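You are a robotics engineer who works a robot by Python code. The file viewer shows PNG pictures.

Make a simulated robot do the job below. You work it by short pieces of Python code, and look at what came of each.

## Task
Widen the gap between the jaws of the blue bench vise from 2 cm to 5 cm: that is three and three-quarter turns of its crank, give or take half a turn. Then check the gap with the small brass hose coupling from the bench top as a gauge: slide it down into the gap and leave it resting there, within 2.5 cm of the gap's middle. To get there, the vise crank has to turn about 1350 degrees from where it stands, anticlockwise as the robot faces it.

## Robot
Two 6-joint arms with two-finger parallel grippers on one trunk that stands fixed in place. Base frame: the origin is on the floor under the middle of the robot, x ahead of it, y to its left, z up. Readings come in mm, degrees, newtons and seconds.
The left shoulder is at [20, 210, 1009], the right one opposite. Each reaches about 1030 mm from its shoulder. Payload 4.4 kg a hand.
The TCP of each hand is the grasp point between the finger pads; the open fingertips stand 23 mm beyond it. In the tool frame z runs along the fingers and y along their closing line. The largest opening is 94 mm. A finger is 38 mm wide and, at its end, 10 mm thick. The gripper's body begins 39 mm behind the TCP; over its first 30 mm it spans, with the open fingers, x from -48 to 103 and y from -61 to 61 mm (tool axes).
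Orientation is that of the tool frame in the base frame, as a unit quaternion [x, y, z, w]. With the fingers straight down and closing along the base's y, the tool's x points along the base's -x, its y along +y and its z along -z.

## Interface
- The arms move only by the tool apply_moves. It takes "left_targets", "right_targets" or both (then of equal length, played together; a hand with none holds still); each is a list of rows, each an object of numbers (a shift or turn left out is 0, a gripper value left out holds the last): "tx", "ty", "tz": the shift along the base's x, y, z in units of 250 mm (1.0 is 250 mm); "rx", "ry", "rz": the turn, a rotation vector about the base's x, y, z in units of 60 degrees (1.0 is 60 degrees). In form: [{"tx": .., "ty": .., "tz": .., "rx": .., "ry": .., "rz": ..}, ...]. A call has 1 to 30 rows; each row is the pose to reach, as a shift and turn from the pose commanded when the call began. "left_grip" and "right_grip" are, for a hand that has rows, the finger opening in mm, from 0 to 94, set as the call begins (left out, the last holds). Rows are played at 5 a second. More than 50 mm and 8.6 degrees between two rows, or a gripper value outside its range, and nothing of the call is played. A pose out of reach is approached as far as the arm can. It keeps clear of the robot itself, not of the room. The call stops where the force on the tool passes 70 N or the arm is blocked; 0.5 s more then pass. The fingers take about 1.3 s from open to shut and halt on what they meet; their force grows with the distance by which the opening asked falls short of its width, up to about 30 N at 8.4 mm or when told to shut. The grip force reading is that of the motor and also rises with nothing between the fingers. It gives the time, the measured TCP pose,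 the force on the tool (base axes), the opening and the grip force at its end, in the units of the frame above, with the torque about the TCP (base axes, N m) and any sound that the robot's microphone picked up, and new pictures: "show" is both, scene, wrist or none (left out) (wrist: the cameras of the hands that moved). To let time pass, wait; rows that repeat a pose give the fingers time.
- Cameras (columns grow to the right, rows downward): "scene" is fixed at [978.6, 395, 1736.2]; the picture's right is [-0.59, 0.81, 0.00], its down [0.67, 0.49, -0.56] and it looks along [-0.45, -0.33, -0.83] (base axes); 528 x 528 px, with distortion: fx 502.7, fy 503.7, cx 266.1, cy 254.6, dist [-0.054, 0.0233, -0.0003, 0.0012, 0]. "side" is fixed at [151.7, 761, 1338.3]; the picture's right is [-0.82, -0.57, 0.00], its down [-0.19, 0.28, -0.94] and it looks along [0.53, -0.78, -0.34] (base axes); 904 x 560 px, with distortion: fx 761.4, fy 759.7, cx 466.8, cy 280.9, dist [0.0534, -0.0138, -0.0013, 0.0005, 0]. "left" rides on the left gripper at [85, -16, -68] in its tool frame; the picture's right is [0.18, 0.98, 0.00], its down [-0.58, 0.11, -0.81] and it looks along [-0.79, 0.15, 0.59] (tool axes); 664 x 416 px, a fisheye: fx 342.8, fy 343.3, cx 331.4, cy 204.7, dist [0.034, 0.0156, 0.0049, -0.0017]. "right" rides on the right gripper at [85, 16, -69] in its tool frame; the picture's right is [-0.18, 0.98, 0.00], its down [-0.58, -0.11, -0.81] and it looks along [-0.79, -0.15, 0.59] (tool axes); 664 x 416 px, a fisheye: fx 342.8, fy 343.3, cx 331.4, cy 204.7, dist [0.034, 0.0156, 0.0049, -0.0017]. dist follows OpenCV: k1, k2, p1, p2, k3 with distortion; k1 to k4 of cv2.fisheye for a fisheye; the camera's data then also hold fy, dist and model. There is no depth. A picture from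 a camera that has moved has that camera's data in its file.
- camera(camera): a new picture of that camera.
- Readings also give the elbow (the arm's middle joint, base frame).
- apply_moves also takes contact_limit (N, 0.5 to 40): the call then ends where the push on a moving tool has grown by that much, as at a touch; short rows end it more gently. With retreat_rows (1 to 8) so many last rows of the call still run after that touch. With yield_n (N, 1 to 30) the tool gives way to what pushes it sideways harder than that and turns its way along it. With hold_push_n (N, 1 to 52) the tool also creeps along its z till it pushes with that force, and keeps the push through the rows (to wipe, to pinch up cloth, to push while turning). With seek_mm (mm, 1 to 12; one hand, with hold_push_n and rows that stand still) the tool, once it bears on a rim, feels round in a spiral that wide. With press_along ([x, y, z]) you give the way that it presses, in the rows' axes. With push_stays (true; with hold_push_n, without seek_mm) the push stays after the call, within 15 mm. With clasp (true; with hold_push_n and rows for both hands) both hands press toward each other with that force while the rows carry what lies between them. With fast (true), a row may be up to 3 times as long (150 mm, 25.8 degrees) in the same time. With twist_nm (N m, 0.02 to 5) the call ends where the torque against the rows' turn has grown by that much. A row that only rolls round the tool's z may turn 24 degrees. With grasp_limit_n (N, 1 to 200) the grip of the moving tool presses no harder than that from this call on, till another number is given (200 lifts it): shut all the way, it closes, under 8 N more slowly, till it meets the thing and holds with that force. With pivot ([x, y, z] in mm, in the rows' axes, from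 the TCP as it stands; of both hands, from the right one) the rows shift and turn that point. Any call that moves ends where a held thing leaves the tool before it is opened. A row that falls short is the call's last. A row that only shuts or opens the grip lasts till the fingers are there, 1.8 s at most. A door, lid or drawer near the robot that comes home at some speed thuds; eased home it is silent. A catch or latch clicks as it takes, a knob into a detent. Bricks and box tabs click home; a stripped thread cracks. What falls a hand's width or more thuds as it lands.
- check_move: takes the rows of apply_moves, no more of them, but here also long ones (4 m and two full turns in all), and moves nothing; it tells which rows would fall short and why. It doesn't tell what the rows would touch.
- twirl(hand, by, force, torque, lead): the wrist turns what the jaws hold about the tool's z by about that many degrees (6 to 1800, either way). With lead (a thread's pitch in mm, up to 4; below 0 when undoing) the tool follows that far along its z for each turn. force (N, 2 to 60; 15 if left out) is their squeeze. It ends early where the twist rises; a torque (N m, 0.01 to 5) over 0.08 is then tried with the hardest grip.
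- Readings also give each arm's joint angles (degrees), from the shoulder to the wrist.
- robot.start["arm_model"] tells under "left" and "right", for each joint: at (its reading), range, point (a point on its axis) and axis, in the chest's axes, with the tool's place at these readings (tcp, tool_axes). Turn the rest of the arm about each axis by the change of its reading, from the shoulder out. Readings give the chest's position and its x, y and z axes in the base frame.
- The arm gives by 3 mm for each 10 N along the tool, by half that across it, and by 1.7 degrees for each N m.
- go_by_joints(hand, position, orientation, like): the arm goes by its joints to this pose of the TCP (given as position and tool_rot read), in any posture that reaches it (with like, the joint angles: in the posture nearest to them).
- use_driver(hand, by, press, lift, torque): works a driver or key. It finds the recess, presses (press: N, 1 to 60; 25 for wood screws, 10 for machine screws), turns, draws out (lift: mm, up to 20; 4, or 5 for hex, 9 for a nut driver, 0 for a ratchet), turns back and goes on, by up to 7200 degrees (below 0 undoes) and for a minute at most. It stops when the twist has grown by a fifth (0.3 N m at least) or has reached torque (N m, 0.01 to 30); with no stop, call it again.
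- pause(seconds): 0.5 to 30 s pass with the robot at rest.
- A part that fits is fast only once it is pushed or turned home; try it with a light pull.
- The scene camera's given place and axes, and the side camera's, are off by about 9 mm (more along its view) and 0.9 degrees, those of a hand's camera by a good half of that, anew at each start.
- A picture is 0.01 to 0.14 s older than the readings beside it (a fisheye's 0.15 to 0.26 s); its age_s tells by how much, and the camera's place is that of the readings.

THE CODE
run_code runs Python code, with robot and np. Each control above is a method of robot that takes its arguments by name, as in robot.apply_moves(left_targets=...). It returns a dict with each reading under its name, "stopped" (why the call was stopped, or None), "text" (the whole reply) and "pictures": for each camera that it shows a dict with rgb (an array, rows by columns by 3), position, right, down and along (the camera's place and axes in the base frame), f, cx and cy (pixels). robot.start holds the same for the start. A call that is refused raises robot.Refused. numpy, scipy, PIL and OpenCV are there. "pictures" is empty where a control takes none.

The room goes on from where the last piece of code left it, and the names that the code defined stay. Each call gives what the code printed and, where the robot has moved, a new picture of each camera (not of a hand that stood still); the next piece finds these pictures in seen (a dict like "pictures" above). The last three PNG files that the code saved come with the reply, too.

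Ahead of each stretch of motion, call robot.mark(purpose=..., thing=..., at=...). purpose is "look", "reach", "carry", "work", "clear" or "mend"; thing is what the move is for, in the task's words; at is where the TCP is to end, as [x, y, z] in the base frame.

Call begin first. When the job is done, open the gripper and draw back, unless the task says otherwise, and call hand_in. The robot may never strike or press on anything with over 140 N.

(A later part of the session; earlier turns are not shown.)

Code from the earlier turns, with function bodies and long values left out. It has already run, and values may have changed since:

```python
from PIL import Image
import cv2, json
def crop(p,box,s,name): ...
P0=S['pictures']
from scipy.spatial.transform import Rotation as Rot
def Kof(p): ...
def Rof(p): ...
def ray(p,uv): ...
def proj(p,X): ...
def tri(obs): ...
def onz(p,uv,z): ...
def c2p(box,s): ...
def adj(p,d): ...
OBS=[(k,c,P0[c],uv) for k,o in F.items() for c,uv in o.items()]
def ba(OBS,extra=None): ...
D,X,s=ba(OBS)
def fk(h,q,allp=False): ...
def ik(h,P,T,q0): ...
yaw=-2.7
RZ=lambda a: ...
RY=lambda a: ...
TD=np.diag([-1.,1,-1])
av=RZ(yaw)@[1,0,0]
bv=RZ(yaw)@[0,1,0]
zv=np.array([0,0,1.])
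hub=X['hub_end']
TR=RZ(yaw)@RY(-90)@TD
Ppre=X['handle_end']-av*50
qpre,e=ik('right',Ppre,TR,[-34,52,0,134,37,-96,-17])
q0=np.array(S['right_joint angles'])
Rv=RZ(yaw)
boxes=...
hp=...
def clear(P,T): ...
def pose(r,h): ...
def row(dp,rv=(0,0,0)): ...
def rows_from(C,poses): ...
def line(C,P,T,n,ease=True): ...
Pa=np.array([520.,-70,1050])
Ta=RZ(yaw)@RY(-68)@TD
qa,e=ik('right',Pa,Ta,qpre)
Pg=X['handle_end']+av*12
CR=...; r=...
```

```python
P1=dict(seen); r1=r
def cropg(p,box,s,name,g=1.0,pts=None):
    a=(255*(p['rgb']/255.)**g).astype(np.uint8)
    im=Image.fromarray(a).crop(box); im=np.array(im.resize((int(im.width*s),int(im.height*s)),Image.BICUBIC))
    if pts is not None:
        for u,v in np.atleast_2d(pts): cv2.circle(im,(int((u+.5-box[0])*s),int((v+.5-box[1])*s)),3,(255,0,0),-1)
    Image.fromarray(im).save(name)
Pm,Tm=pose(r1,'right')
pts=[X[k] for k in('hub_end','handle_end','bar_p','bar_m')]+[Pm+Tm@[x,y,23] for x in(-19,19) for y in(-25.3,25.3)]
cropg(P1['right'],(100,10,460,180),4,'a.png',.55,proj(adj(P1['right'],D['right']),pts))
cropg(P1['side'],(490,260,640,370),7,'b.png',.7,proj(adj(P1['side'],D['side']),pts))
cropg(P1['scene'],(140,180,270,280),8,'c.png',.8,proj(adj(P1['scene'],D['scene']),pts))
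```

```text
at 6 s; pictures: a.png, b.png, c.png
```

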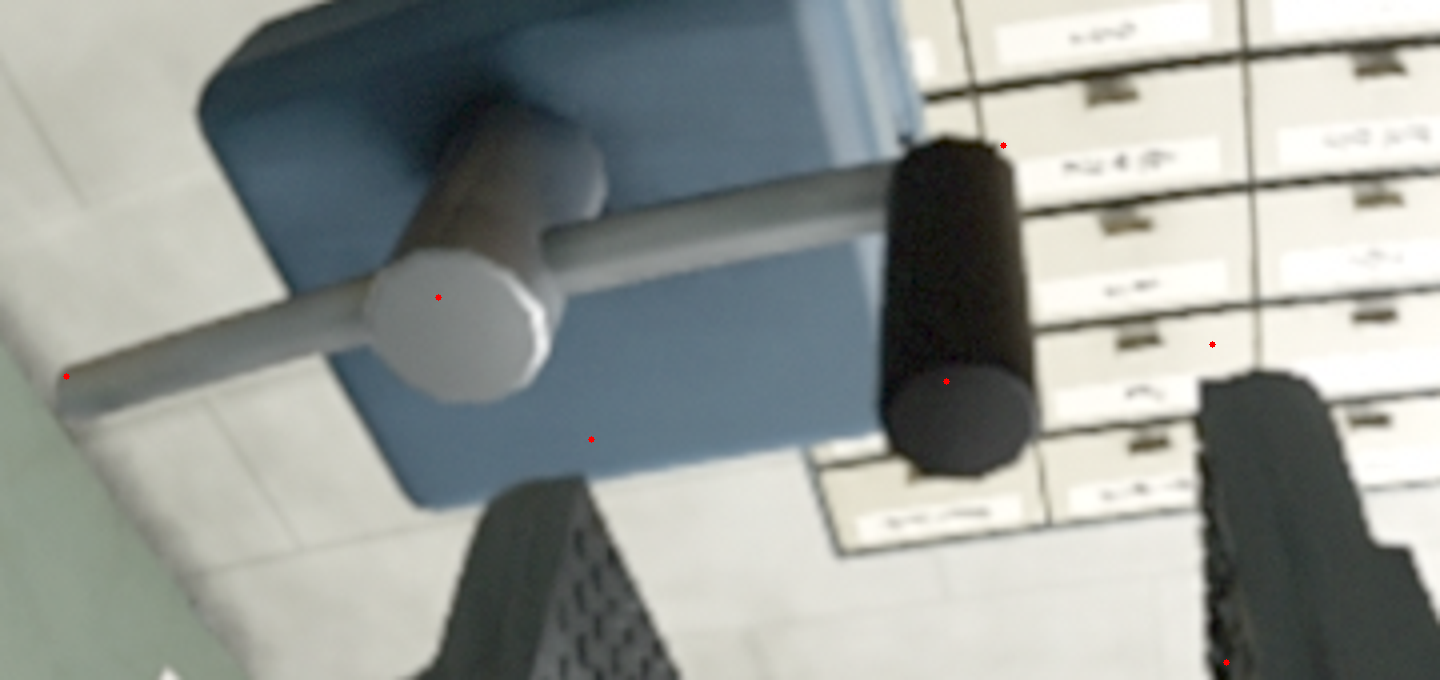

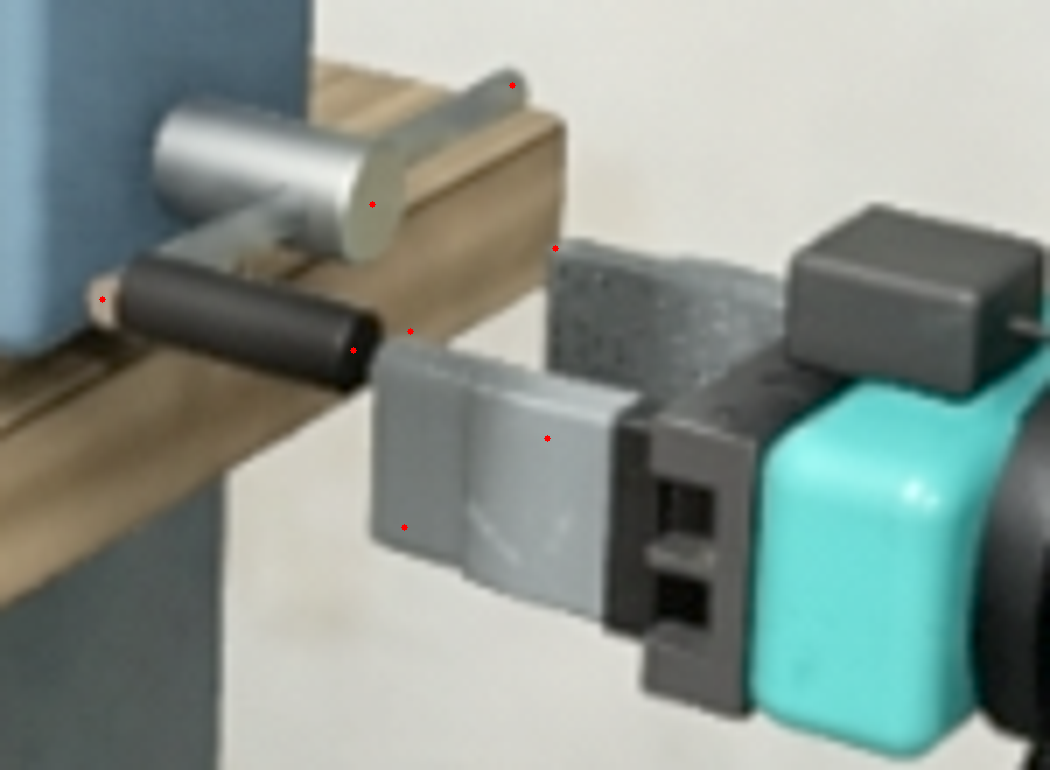

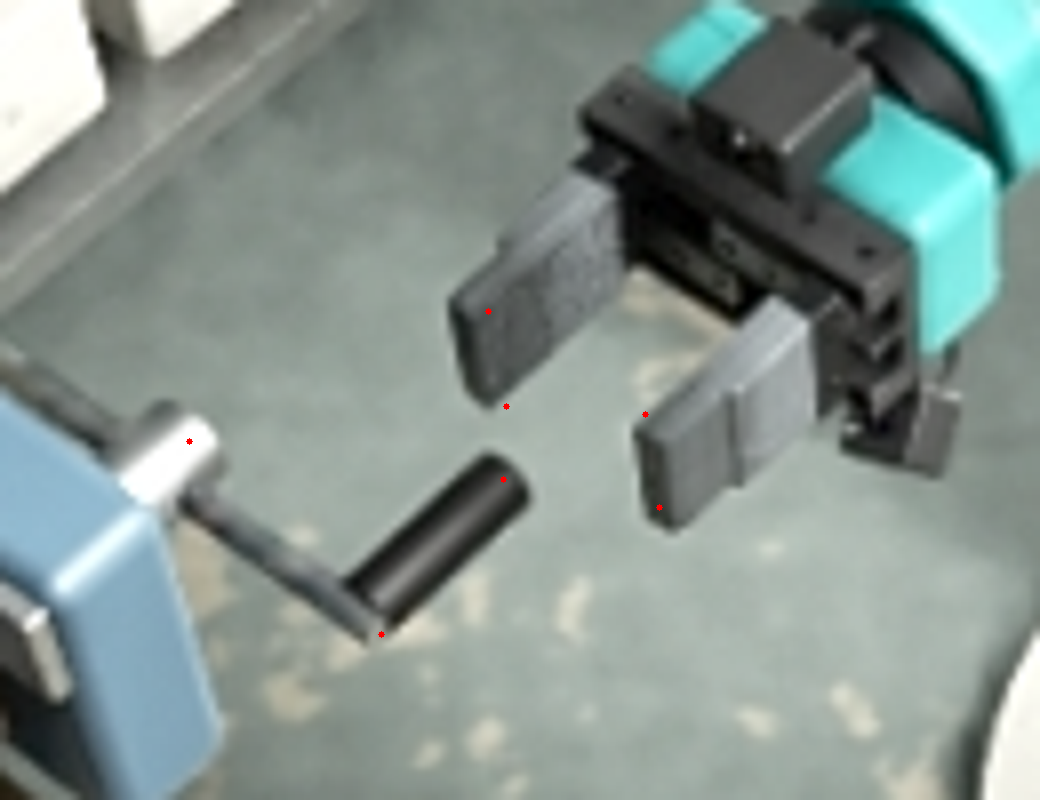

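```python
c=c2p((100,10),4); s7=c2p((490,260),7); s8=c2p((140,180),8)
OBS=[o for o in OBS if not(o[0]=='coup_top' and o[1]=='left')]+[('coup_top','left',P0['left'],c2p((380,120),12)(385,392))]
OBS1=OBS+[('hub_end','right',P1['right'],c(457,326)),('handle_end','right',P1['right'],c(960,420)),('bar_m','right',P1['right'],c(66,395)),
 ('tipA','right',P1['right'],c(584,477)),('tipB','right',P1['right'],c(1200,380)),
 ('tipA','scene',P1['scene'],s8(495,407)),('tipB','scene',P1['scene'],s8(650,512)),('tipB','side',P1['side'],s7(400,528)),
 ('tipC','side',P1['side'],s7(549,250)),('tipC','scene',P1['scene'],s8(473,312))]
known={'tipA':Pm+Tm@[19,-25.3,23],'tipB':Pm+Tm@[19,25.3,23],'tipC':Pm+Tm@[-19,-25.3,23]}
def extra(X):
    return np.r_[np.concatenate([(X[k]-v)/1.0 for k,v in known.items()]),(X['fix_p'][2]-X['fix_m'][2])/1,(X['paper1'][2]-X['paper2'][2])/1.5]
D,X,s=ba(OBS1,extra)
print(D);[print(k,v.round(1),((v-X['hub_end'])@Rv).round(1)) for k,v in X.items()];print(known,np.abs(s.fun[24:]).max(),s.fun[24:].std())
pr=adj(P1['right'],D['right'])
for nm,a,b in(('handle_end',c(884,420),c(1036,420)),('hub_end',c(367,312),c(548,340))):
    d1=ray(pr,a)[1];d2=ray(pr,b)[1];print(nm,'diam',np.linalg.norm(d1-d2)*np.linalg.norm(X[nm]-pr['position']))
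```

```text
{'scene': array([ 0.76, -1.53,  2.52,  0.76,  0.13,  0.76]), 'side': array([-0.12,  1.79, -2.08, -0.42, -0.07,  0.23]), 'left': array([ 0.71,  2.68, -6.2 , -0.1 ,  0.26, -0.13]), 'right': array([ 0.88, -4.28,  1.3 ,  0.  ,  0.13,  0.16])}
anv_m [ 841.8 -139.   985.2] [221.1 -20.6  25.8]
anv_p [ 843.5 -100.3  984. ] [220.9  18.2  24.6]
bar_m [ 630.3 -184.3  959.5] [ 12.  -75.8   0.1]
bar_p [637.9 -33.5 960.3] [12.4 75.2  0.9]
bolt [812.2 -68.7 923.8] [188.2  48.3 -35.6]
coup_top [765.2 354.2 925.2] [121.3 468.5 -34.2]
fix_m [ 728.4 -167.4 1028.7] [109.1 -54.2  69.3]
fix_p [ 732.5  -59.8 1028.8] [108.2  53.4  69.5]
handle_end [587.1 -39.  959.8] [-38.1  67.4   0.4]
hub_end [ 622.  -108.   959.4] [0. 0. 0.]
mov_m [ 705.6 -166.8 1029.1] [ 86.3 -54.8  69.7]
mov_p [ 709.7  -58.1 1029.5] [85.3 54.  70.1]
paper1 [846.  180.6 901.4] [210.1 298.9 -58. ]
paper2 [817.3 395.1 901.4] [171.4 511.8 -58. ]
spot [848.3 168.1 899.1] [213.1 286.5 -60.3]
tipA [560.7 -66.7 939.5] [-63.1  38.4 -19.9]
tipB [563.4 -15.6 939.3] [-62.9  89.6 -20.1]
tipC [561.6 -66.5 977. ] [-62.2  38.7  17.6]
{'tipA': array([561.28, -66.37, 939.21]), 'tipB': array([563.71, -15.83, 939.2 ]), 'tipC': array([561.44, -66.38, 977.2 ])} 1.9292252204662321 0.6503132893306887
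handle_end diam 15.605779382681325
hub_end diam 24.69638231714081
at 6 s; pictures: none, as the robot has not moved
```

```python
hub=X['hub_end'].copy(); RAD=67.4; A0=-25.
def crankP(th):
    return hub+av*(A0-8*th/360)+RAD*(bv*np.cos(np.radians(th))-zv*np.sin(np.radians(th)))
def brief(r,h):
    print('t',r['t'],'stopped',r['stopped'],'pos',r[h+'_position'],'F',r[h+'_ft_force'],'M',r[h+'_wrist_torque'],'w',r[h+'_grip_width'],'gf',r[h+'_grip_force'],[l for l in r['text'].split('\n') if 'sound' in l or 'heard' in l])
Pg=crankP(0)
robot.mark(purpose='reach',thing='vise crank',at=Pg.round().tolist())
L=line(CR,Pg,TR,5)
r=robot.apply_moves(right_targets=rows_from(CR,L),right_grip=36); CR=L[-1]; brief(r,'right')
if r['stopped'] is None and np.linalg.norm(r['right_ft_force'])<3:
    r=robot.apply_moves(right_targets=[row((0,0,0))],right_grip=0,grasp_limit_n=18); brief(r,'right')
print(r['text'])
```

```text
t 7.2 stopped None pos [601.1, -40.6, 958.8] F [-0.3, -0.4, 0.7] M [0.02, 0.0, -0.02] w 35.8 gf 0.1 []
t 8.4 stopped None pos [601.7, -38.6, 957.9] F [2.4, 2.2, -0.6] M [-0.01, -0.13, 0.02] w 17.9 gf 17.6 []
t: 8.4
left_position: [539.4, 191.7, 1194.6]
left_tool_rot: [0.0, 1.0, 0.001, -0.001]
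left_ft_force: [0.3, 0.2, -0.3]
left_mean force: [0.03, -0.08, -0.02]
left_wrist_torque: [0.02, 0.01, 0.03]
left_grip_width: 93.8
left_grip_force: 0.1
left_joint angles: [-22.3, 16.5, 0.0, 99.1, -19.4, 73.2, 29.4]
left_elbow: [179.7, 296.7, 1439.3]
right_position: [601.7, -38.6, 957.9]
right_tool_rot: [0.016, 0.708, -0.016, 0.706]
right_ft_force: [2.4, 2.2, -0.6]
right_mean force: [0.53, 0.9, 0.14]
right_wrist_torque: [-0.01, -0.13, 0.02]
right_grip_width: 17.9
right_grip_force: 17.6
right_joint angles: [-28.5, 51.2, 0.0, 123.8, 31.1, -86.3, -22.7]
right_elbow: [364.3, -122.5, 1317.6]
right joints allow a turn about the tool's z of: [190.0, -150.0]
chest position: [-1.1, -0.4, 1009.6]
chest axes: [[1.0, 0.0001, 0.0], [-0.0001, 1.0, 0.0], [0.0, 0.0, 1.0]]
at 8 s; pictures: scene, right, side
```

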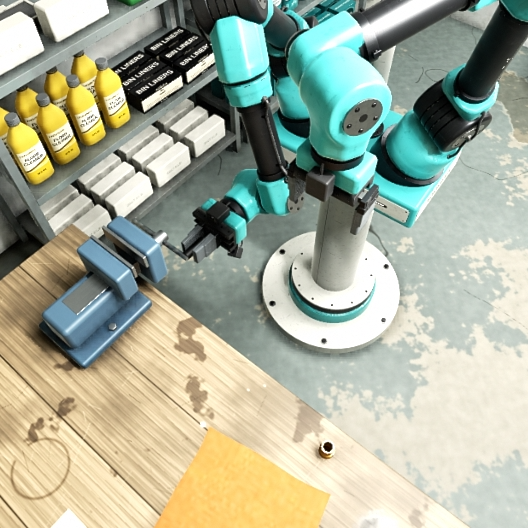

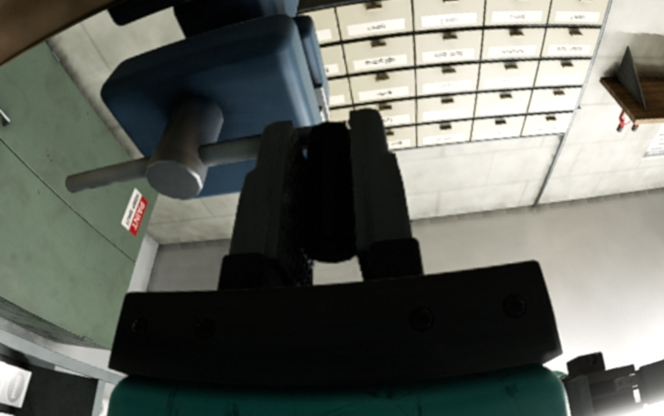

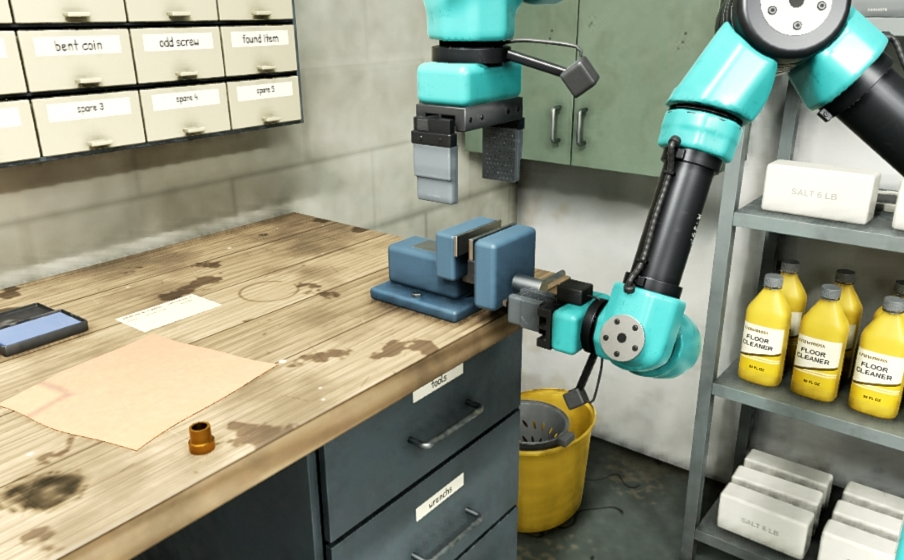

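```python
TH=0.
def crank(to,step=12):
    global CR,TH
    n=int(np.ceil((to-TH)/step-1e-6)); ths=np.linspace(TH,to,n+1)[1:]
    L=[(crankP(t),TR) for t in ths]
    r=robot.apply_moves(right_targets=rows_from(CR,L))
    brief(r,'right'); print('  th',to,'err',((np.array(r['right_position'])-L[-1][0])@Rv).round(1))
    if r['stopped'] is None: CR=L[-1]; TH=to
    else: print(r['text'])
    return r
RAD=68.0
robot.mark(purpose='work',thing='vise crank',at=crankP(1350).round().tolist())
r=crank(90,10)
```

```text
t 10.6 stopped None pos [594.8, -105.9, 891.7] F [2.2, 4.2, 0.1] M [-0.15, 0.02, 0.0] w 17.9 gf 17.4 []
  th 90 err [-0.2  0.9  0.3]
at 11 s; pictures: scene, right, side
```

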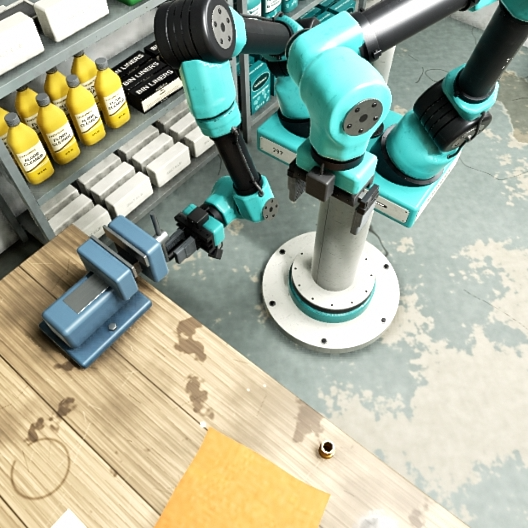

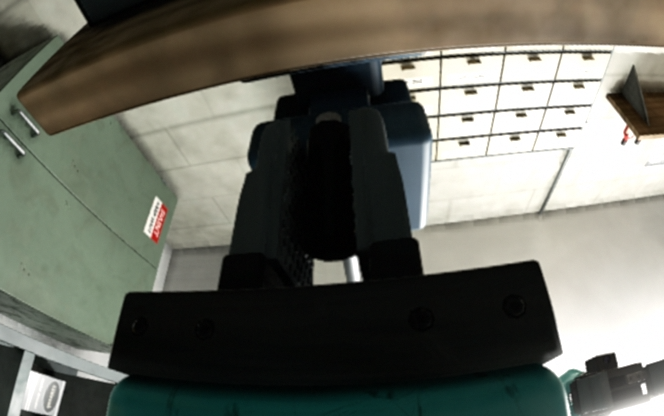

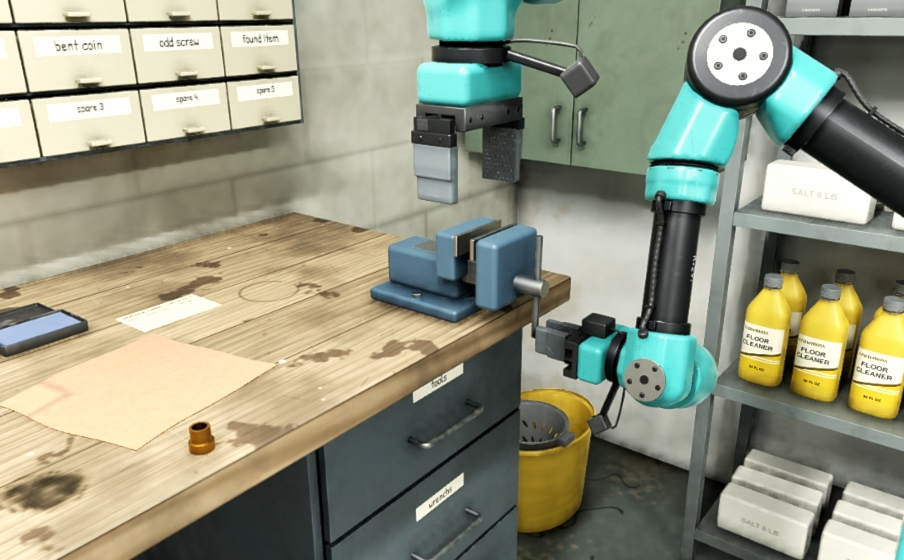

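```python
r=crank(450,12)
```

```text
t 17.0 stopped None pos [587.2, -103.7, 890.1] F [0.6, 4.8, -3.4] M [-0.15, 0.0, -0.04] w 17.9 gf 17.2 []
  th 450 err [ 0.1  2.7 -1.3]
at 17 s; pictures: scene, right, side
```

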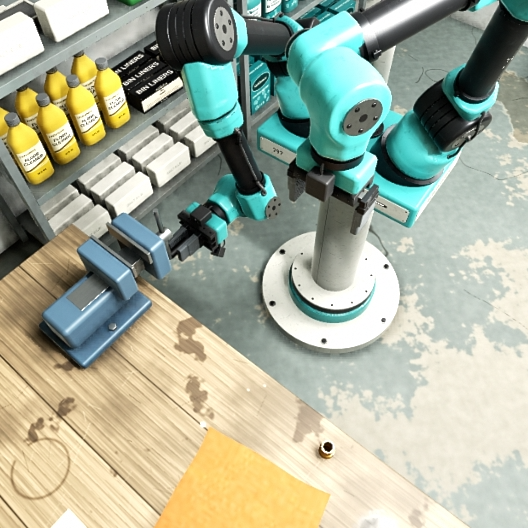

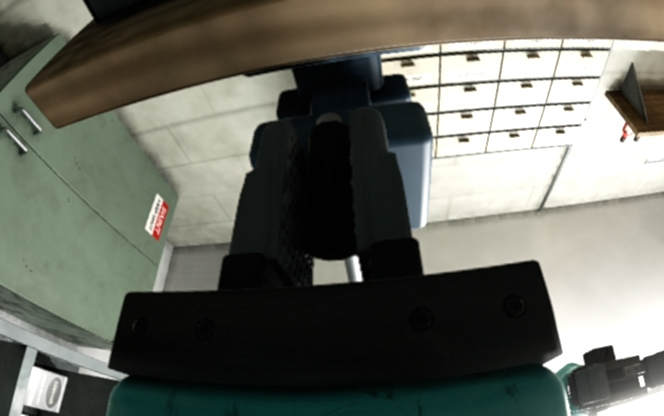

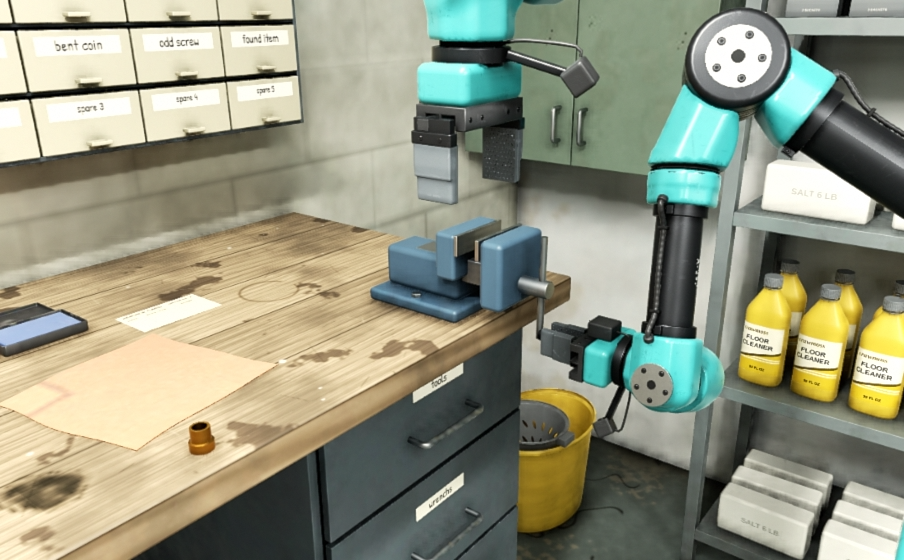

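```python
for to in (900,1350):
    r=crank(to,15)
    err=np.array(r['right_position'])-CR[0]
    if r['stopped'] or np.linalg.norm(r['right_ft_force'])>15 or np.linalg.norm(err)>5 or r['right_grip_width']<15: break
```

```text
t 23.5 stopped None pos [573.6, -174.5, 957.9] F [0.6, -1.3, -4.0] M [-0.14, 0.12, -0.01] w 17.9 gf 17.4 []
  th 900 err [-0.2 -0.7 -1.5]
t 30.0 stopped None pos [566.6, -108.0, 1029.1] F [0.8, -3.0, 4.8] M [-0.15, -0.05, -0.02] w 17.9 gf 17.8 []
  th 1350 err [-0.3 -2.6  1.7]
at 30 s; pictures: scene, right, side
```

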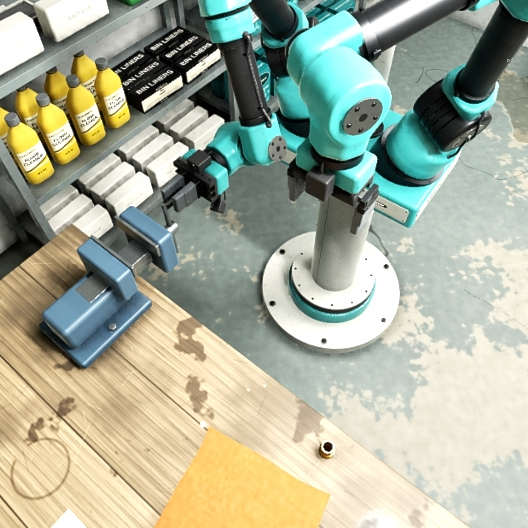

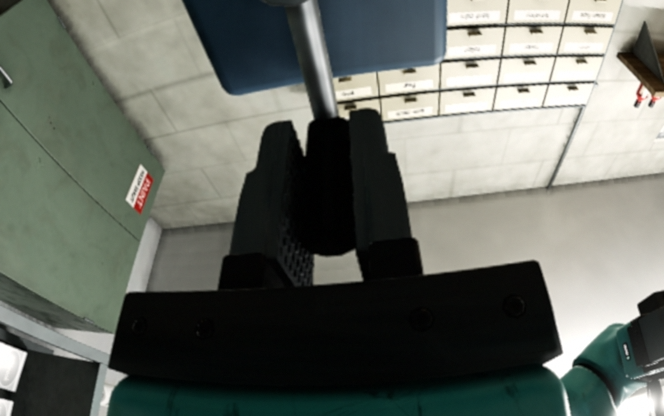

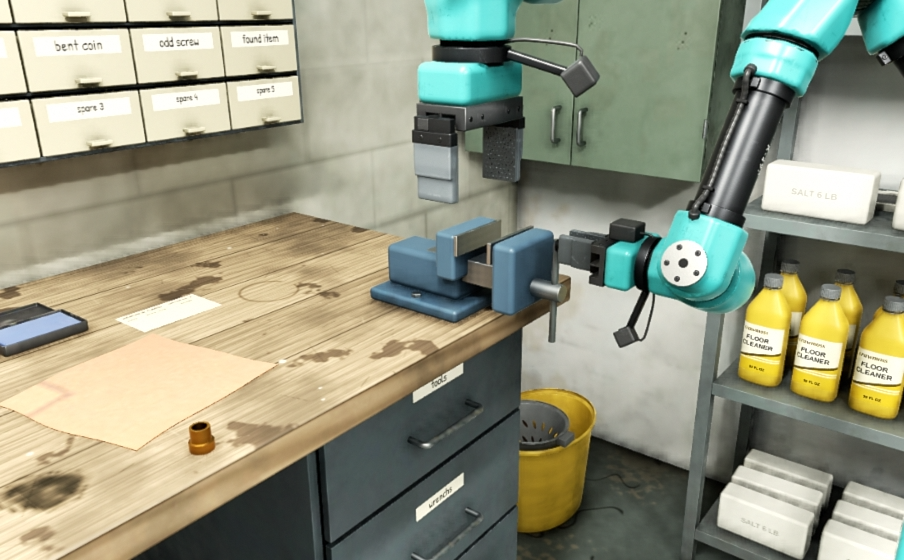

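```python
P2=dict(seen); r2=r
pts=[X['fix_p'],X['fix_m'],X['mov_p']-30*av,X['mov_m']-30*av,hub-30*av]
cropg(P2['side'],(420,205,580,325),7,'a.png',.7,proj(adj(P2['side'],D['side']),pts))
cropg(P2['scene'],(70,195,195,305),8,'b.png',.7,proj(adj(P2['scene'],D['scene']),pts))
print(r['text'])
```

```text
t: 30.0
left_position: [539.2, 191.5, 1195.0]
left_tool_rot: [0.0, 1.0, 0.001, -0.001]
left_ft_force: [0.3, 0.0, 0.6]
left_wrist_torque: [0.01, -0.03, 0.0]
left_grip_width: 93.8
left_grip_force: 0.0
left_joint angles: [-22.3, 16.5, 0.0, 99.1, -19.4, 73.2, 29.4]
left_elbow: [179.7, 296.7, 1439.3]
right_position: [566.6, -108.0, 1029.1]
right_tool_rot: [0.014, 0.705, -0.016, 0.709]
right_ft_force: [0.8, -3.0, 4.8]
right_wrist_torque: [-0.15, -0.05, -0.02]
right_grip_width: 17.9
right_grip_force: 17.8
right_joint angles: [-25.9, 37.7, 0.0, 133.7, 28.5, -83.6, -24.3]
right_elbow: [306.6, -196.8, 1381.5]
right joints allow a turn about the tool's z of: [190.0, -140.0]
chest position: [-1.1, -0.4, 1009.6]
chest axes: [[1.0, 0.0003, 0.0], [-0.0003, 1.0, 0.0], [0.0, 0.0, 1.0]]
at 30 s; pictures: a.png, b.png
```

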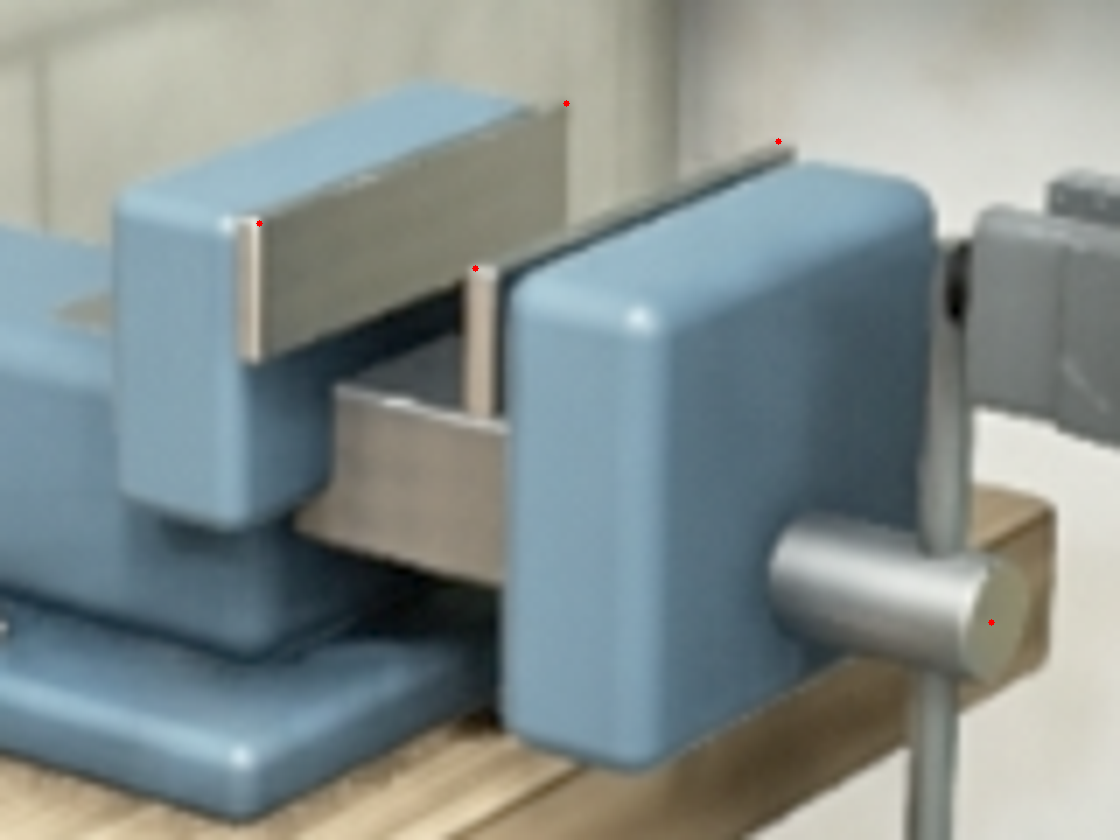

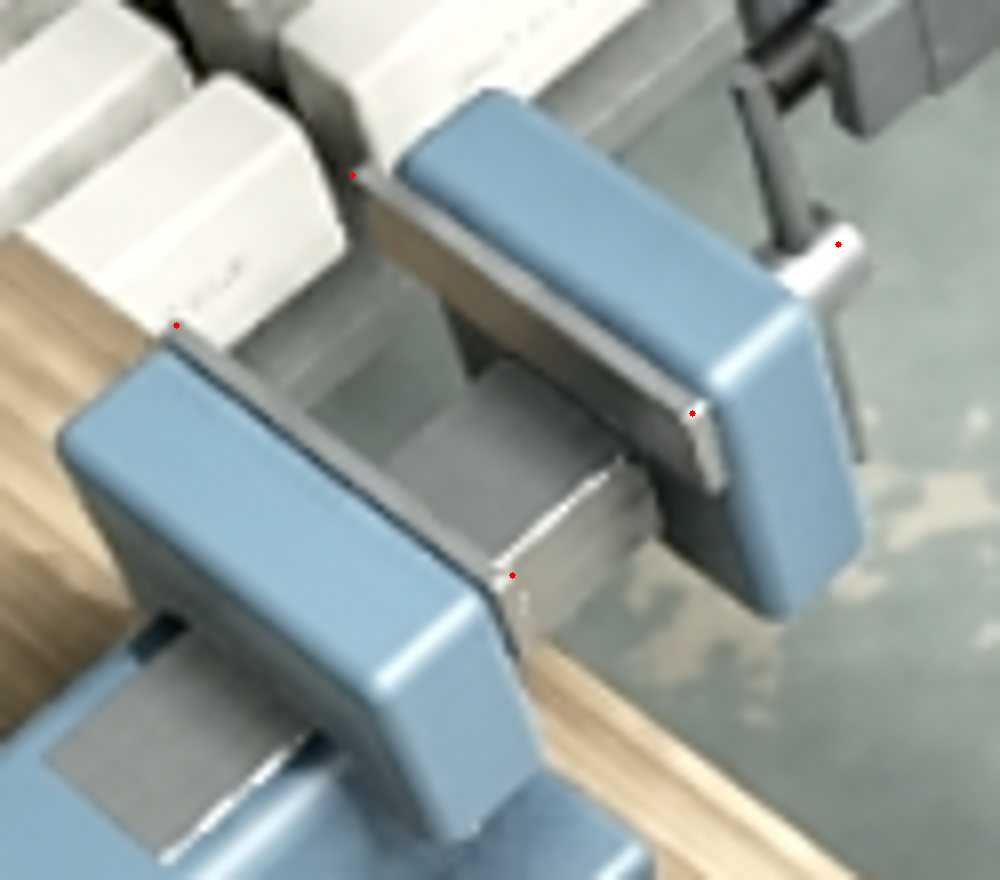

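```python
Pend=np.array([492.,-215,1055])
print(ik('right',Pend,TR,r['right_joint angles']))
robot.mark(purpose='clear',thing='vise crank',at=Pend.tolist())
r=robot.apply_moves(right_targets=[row((0,0,0))],right_grip=44); brief(r,'right')
p0=CR[0]
way=[p0-av*10,p0-av*28,p0-av*48,p0-av*62+[0,-12,3],p0-av*70+[0,-40,10],p0-av*73+[0,-75,19],p0-av*74+[0,-100,25],Pend]
L=[(p,TR) for p in way]
print([ik('right',p,TR,r['right_joint angles'])[0][3].round() for p in way])
print(robot.check_move(right_targets=rows_from(CR,L))['text'])
r=robot.apply_moves(right_targets=rows_from(CR,L)); CR=L[-1]; brief(r,'right')
CL=pose(r,'left'); TL=RZ(yaw)@TD
cp=X['coup_top']
robot.mark(purpose='reach',thing='brass hose coupling',at=[round(cp[0]),round(cp[1]),934])
L=line(CL,np.array([cp[0],cp[1],985.]),TL,12)
print(robot.check_move(left_targets=rows_from(CL,L))['text'])
r=robot.apply_moves(left_targets=rows_from(CL,L),left_grip=54); CL=L[-1]; brief(r,'left'); print(r['left_tool_rot'],Rot.from_matrix(TL).as_quat())
```

```text
(array([-17.07,  24.58,   0.  , 147.  ,  20.77, -82.83, -22.99]), np.float64(13.338266543004162))
t 30.9 stopped None pos [566.6, -107.7, 1029.1] F [-0.1, 0.5, -0.7] M [-0.04, -0.02, -0.02] w 43.7 gf 0.0 []
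[np.float64(135.0), np.float64(137.0), np.float64(140.0), np.float64(143.0), np.float64(145.0), np.float64(147.0), np.float64(147.0), np.float64(147.0)]
right hand would fall short: row 6, 7, 8 (row 6: joint 3 at its end (1 is at the shoulder); short by 20.0 mm and 0.0 degrees; no clear posture reaches the last pose from here; it does with the tool turned by [0.0, 0.0, -15.0] degrees about the base axes)
t 32.5 stopped None pos [494.8, -158.9, 1041.0] F [-0.1, -1.7, 0.2] M [-0.02, 0.02, 0.04] w 43.7 gf 0.1 []
every row is in reach
t 35.4 stopped None pos [767.3, 354.3, 984.8] F [0.0, 0.4, 0.7] M [0.01, 0.03, -0.02] w 54.0 gf 0.0 []
[0.023, 1.0, -0.002, 0.002] [0.02 1.   0.   0.  ]
at 35 s; pictures: scene, right, left, side
```

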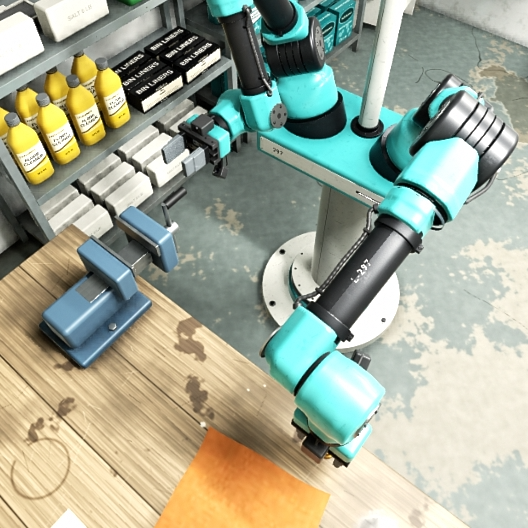

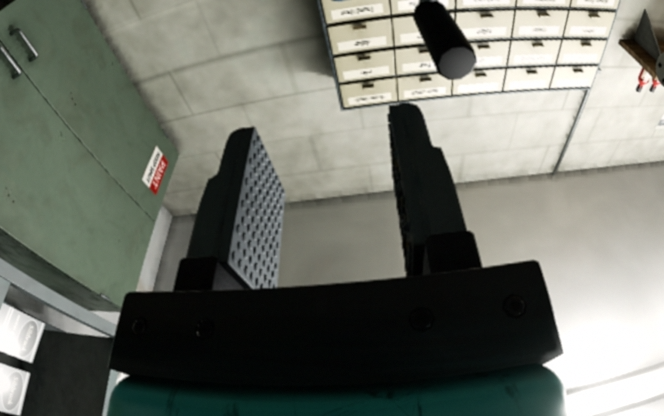

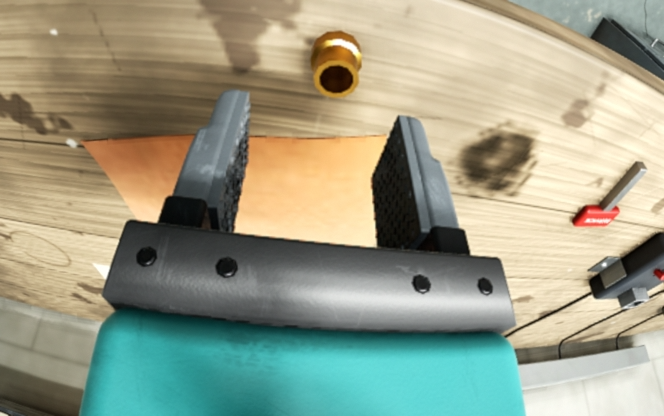

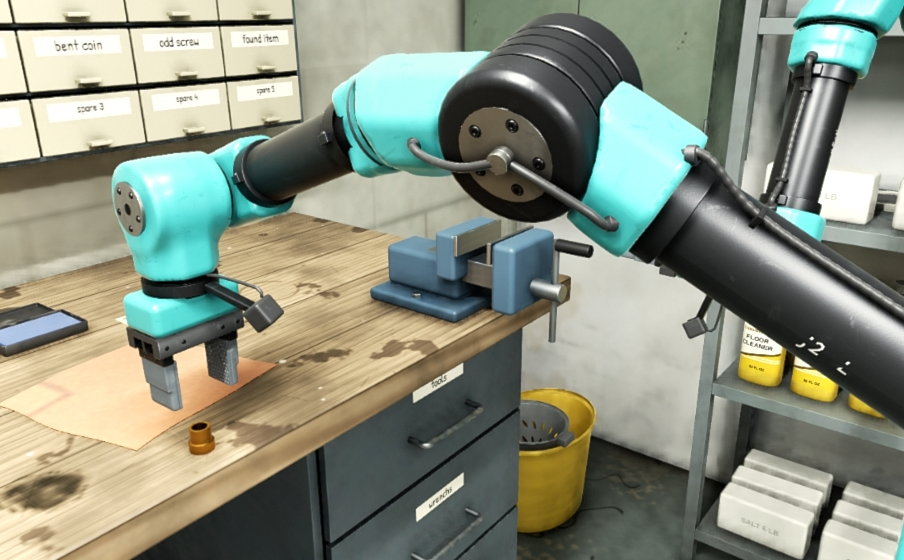

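```python
P3=dict(seen); r3=r; print(r['text']); CR=pose(r,'right')
Pm3,Tm3=pose(r3,'left')
pts=[cp,X['paper1'],X['spot']]+[Pm3+Tm3@[x,y,23] for x in(-19,19) for y in(-27,27)]
cropg(P3['left'],(220,10,440,140),6,'a.png',.8,proj(adj(P3['left'],D['left']),pts))
cropg(P3['side'],(140,350,290,470),7,'b.png',.8,proj(adj(P3['side'],D['side']),pts))
cropg(P3['left'],(30,10,130,170),6,'c.png',1,proj(adj(P3['left'],D['left']),pts))
```

```text
t: 35.4
left_position: [767.3, 354.3, 984.8]
left_tool_rot: [0.023, 1.0, -0.002, 0.002]
left_ft_force: [0.0, 0.4, 0.7]
left_wrist_torque: [0.01, 0.03, -0.02]
left_grip_width: 54.0
left_grip_force: 0.0
left_joint angles: [1.4, 49.3, 0.0, 63.3, -21.4, 68.1, 4.2]
left_elbow: [400.3, 312.7, 1262.1]
right_position: [495.1, -158.6, 1040.9]
right_tool_rot: [0.016, 0.705, -0.017, 0.709]
right_ft_force: [0.0, -0.5, -0.5]
right_wrist_torque: [0.03, 0.0, 0.02]
right_grip_width: 43.7
right_grip_force: 0.1
right_joint angles: [-24.6, 31.2, 0.0, 146.8, 26.9, -89.4, -21.1]
right_elbow: [274.0, -232.3, 1403.3]
left joints allow a turn about the tool's z of: [170.0, -160.0]
chest position: [-1.0, -0.4, 1009.6]
chest axes: [[1.0, 0.0, -0.0001], [0.0, 1.0, 0.0], [0.0001, 0.0, 1.0]]
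at 35 s; pictures: a.png, b.png, c.png
```

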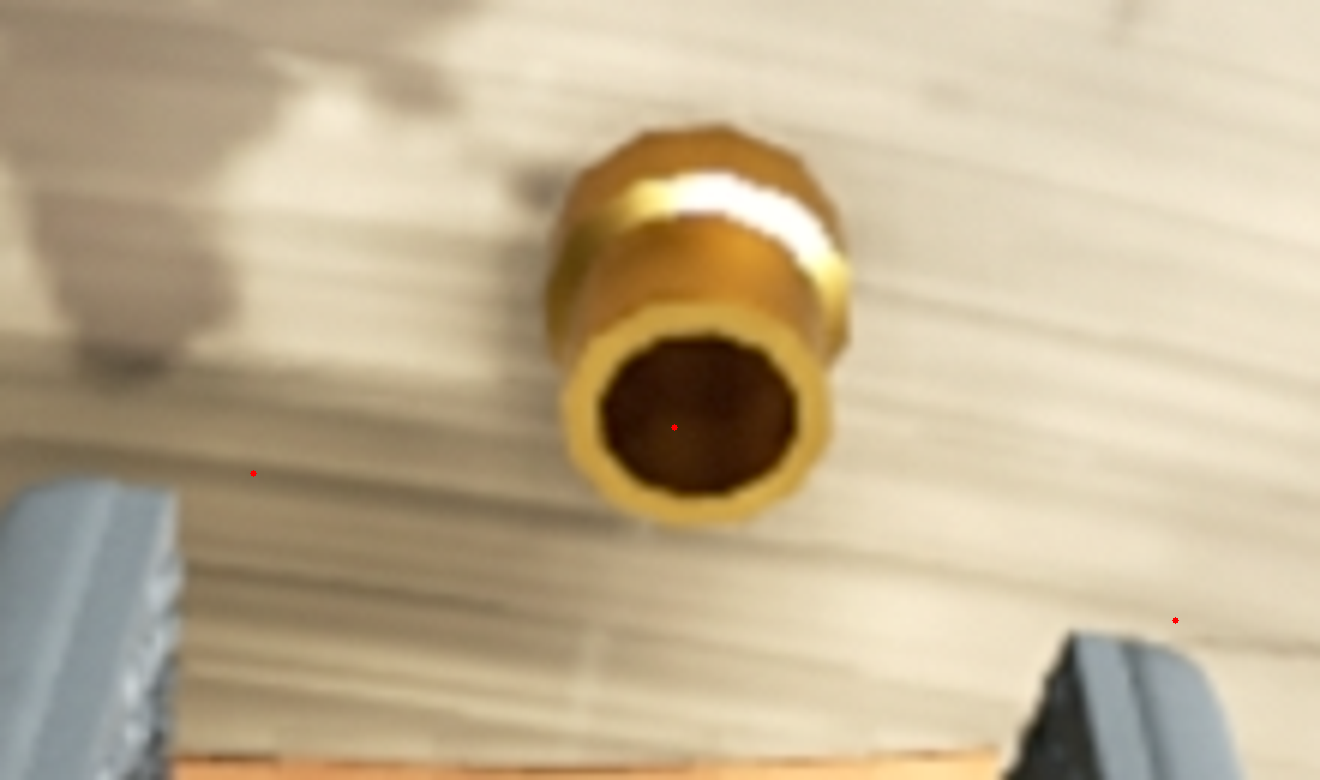

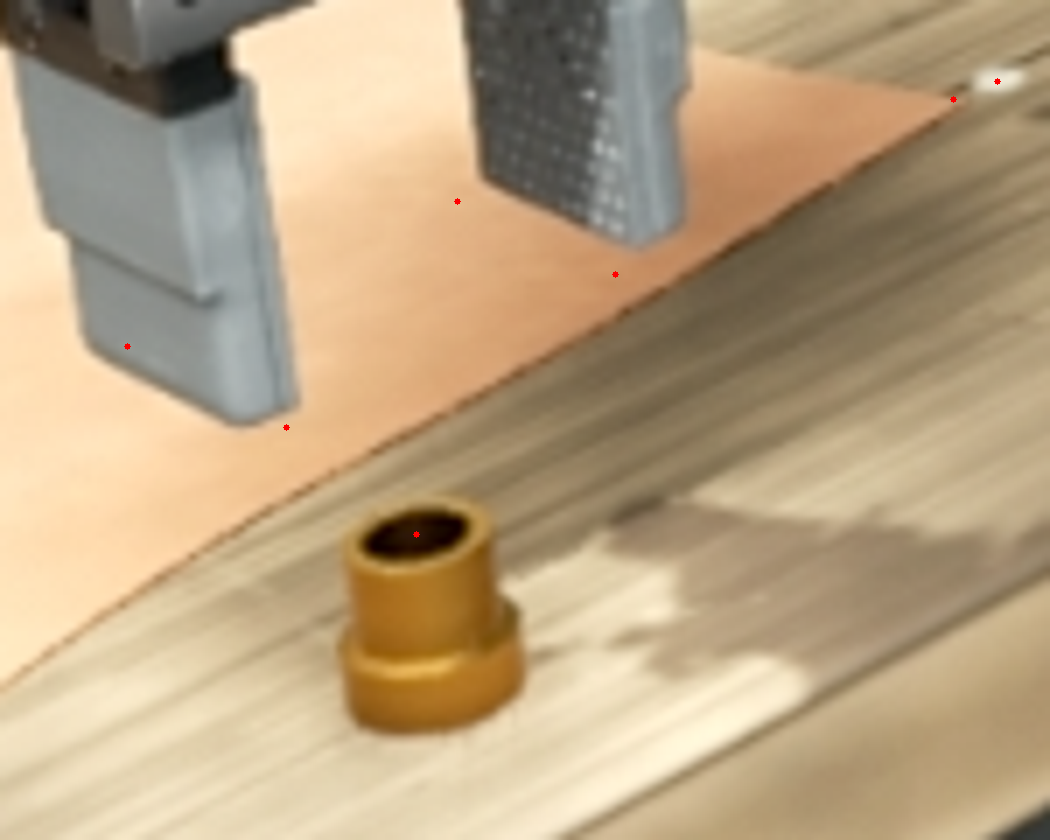

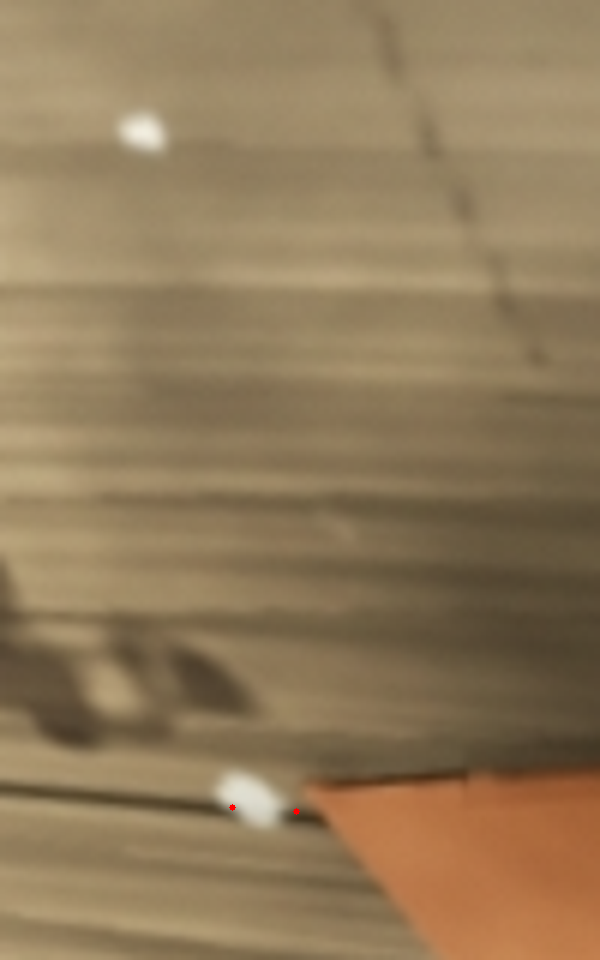

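```python
ca=c2p((220,10),6); cb=c2p((140,350),7); cc=c2p((30,10),6)
OBS2=OBS1+[('coup_top','left',P3['left'],ca(698,414)),('spot','left',P3['left'],cc(252,800)),('paper1','left',P3['left'],cc(303,785)),
 ('tipD','left',P3['left'],ca(176,492)),('tipE','left',P3['left'],ca(1072,632)),
 ('tipD','side',P3['side'],cb(625,245)),('tipE','side',P3['side'],cb(298,405)),('tipF','side',P3['side'],cb(483,178))]
known.update({'tipD':Pm3+Tm3@[18.5,-27,22.5],'tipE':Pm3+Tm3@[18.5,27,22.5],'tipF':Pm3+Tm3@[-18.5,-27,22.5]})
D2,X2,s=ba(OBS2,extra)
print(D2);[print(k,v.round(1),((v-hub)@Rv).round(1)) for k,v in X2.items()];print(known,np.abs(s.fun[24:]).max(),s.fun[24:].std())
pl=adj(P3['left'],D2['left']); ps=adj(P3['side'],D2['side']); ct=X2['coup_top']
def circ(c,R,z): return np.array([[c[0]+R*np.cos(t),c[1]+R*np.sin(t),z] for t in np.linspace(0,2*np.pi,24)])
pts=np.r_[circ(ct,10.5,ct[2]),circ(ct,13,ct[2]-15),circ(ct,13,ct[2]-25)]
cropg(P3['left'],(290,15,380,110),8,'a.png',.8,proj(pl,pts))
cropg(P3['side'],(175,410,230,465),14,'b.png',.8,proj(ps,pts))
print((ct-Pm3)@Tm3)
```

```text
{'scene': array([ 4.14, -2.27, -2.94,  0.75,  0.06,  0.32]), 'side': array([ 1.79,  1.56, -8.69, -0.48, -0.23,  0.  ]), 'left': array([ 4.99,  4.04, -9.18,  0.09,  0.37, -0.31]), 'right': array([ 1.29, -4.19,  0.8 ,  0.01,  0.22,  0.14])}
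anv_m [ 843.2 -137.4  984.3] [222.3 -18.9  24.9]
anv_p [844.6 -98.1 983.4] [221.9  20.5  24. ]
bar_m [ 630.2 -183.6  959.5] [ 11.8 -75.1   0.1]
bar_p [637.6 -32.  959.8] [12.  76.7  0.5]
bolt [812.7 -66.4 922.9] [188.6  50.6 -36.5]
coup_top [762.4 359.8 925.6] [118.2 474.  -33.8]
fix_m [ 729.1 -166.3 1028.5] [109.7 -53.1  69.1]
fix_p [ 733.   -57.9 1028.8] [108.5  55.3  69.4]
handle_end [586.2 -38.1 959.1] [-39.   68.2  -0.3]
hub_end [ 621.6 -107.2  959.2] [-0.4  0.8 -0.2]
mov_m [ 706.1 -165.8 1029.1] [ 86.8 -53.8  69.7]
mov_p [ 710.1  -56.5 1029.3] [85.6 55.6 69.9]
paper1 [843.7 184.3 900.3] [207.7 302.5 -59.1]
paper2 [814.6 400.3 900.7] [168.4 516.9 -58.7]
spot [847.8 172.5 898.4] [212.4 290.9 -61. ]
tipA [560.7 -66.2 939.5] [-63.2  38.9 -19.9]
tipB [562.9 -15.  939. ] [-63.4  90.2 -20.4]
tipC [561.3 -66.2 976.8] [-62.5  38.9  17.4]
tipD [747.8 327.6 962.7] [105.2 441.    3.3]
tipE [751.2 381.4 961.3] [106.  495.    1.9]
tipF [784.3 325.7 962.7] [141.7 440.9   3.3]
{'tipA': array([561.28, -66.37, 939.21]), 'tipB': array([563.71, -15.83, 939.2 ]), 'tipC': array([561.44, -66.38, 977.2 ]), 'tipD': array([747.67, 328.09, 962.33]), 'tipE': array([750.15, 382.03, 962.12]), 'tipF': array([784.63, 326.39, 962.48])} 2.5045065696261304 0.6875065681962208
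[ 5.4   5.54 59.18]
at 35 s; pictures: a.png, b.png
```

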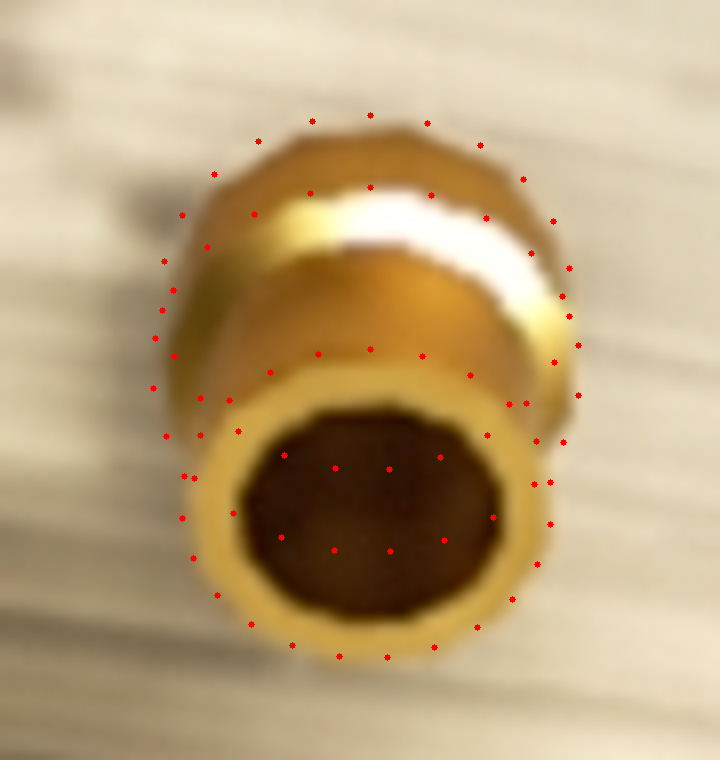

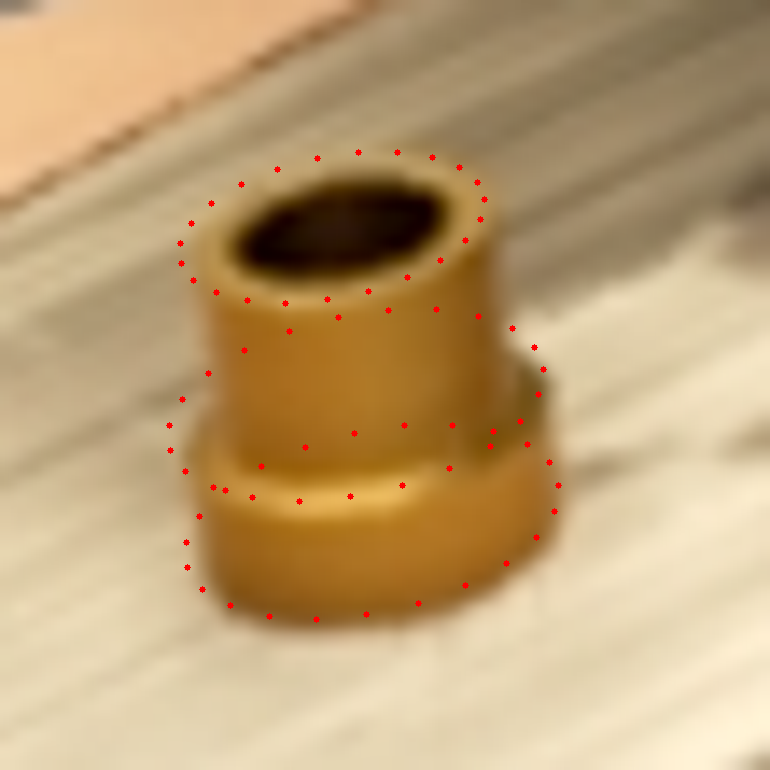

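```python
Pc=np.array([ct[0]-1,ct[1],934.5])
robot.mark(purpose='reach',thing='brass hose coupling',at=Pc.round().tolist())
L=line(CL,Pc,TL,5)
r=robot.apply_moves(left_targets=rows_from(CL,L),left_grip=42); CL=L[-1]; brief(r,'left')
if r['stopped'] is None and np.linalg.norm(r['left_ft_force'])<3:
    r=robot.apply_moves(left_targets=[row((0,0,0))],left_grip=0,grasp_limit_n=15); brief(r,'left')
```

```text
t 36.8 stopped None pos [762.4, 360.1, 932.4] F [-0.5, 0.7, 0.5] M [0.01, -0.02, 0.01] w 41.9 gf 0.2 []
t 37.9 stopped None pos [762.4, 359.8, 932.0] F [0.0, 0.9, 0.5] M [-0.03, 0.0, -0.01] w 22.4 gf 12.6 []
at 38 s; pictures: scene, left, side
```

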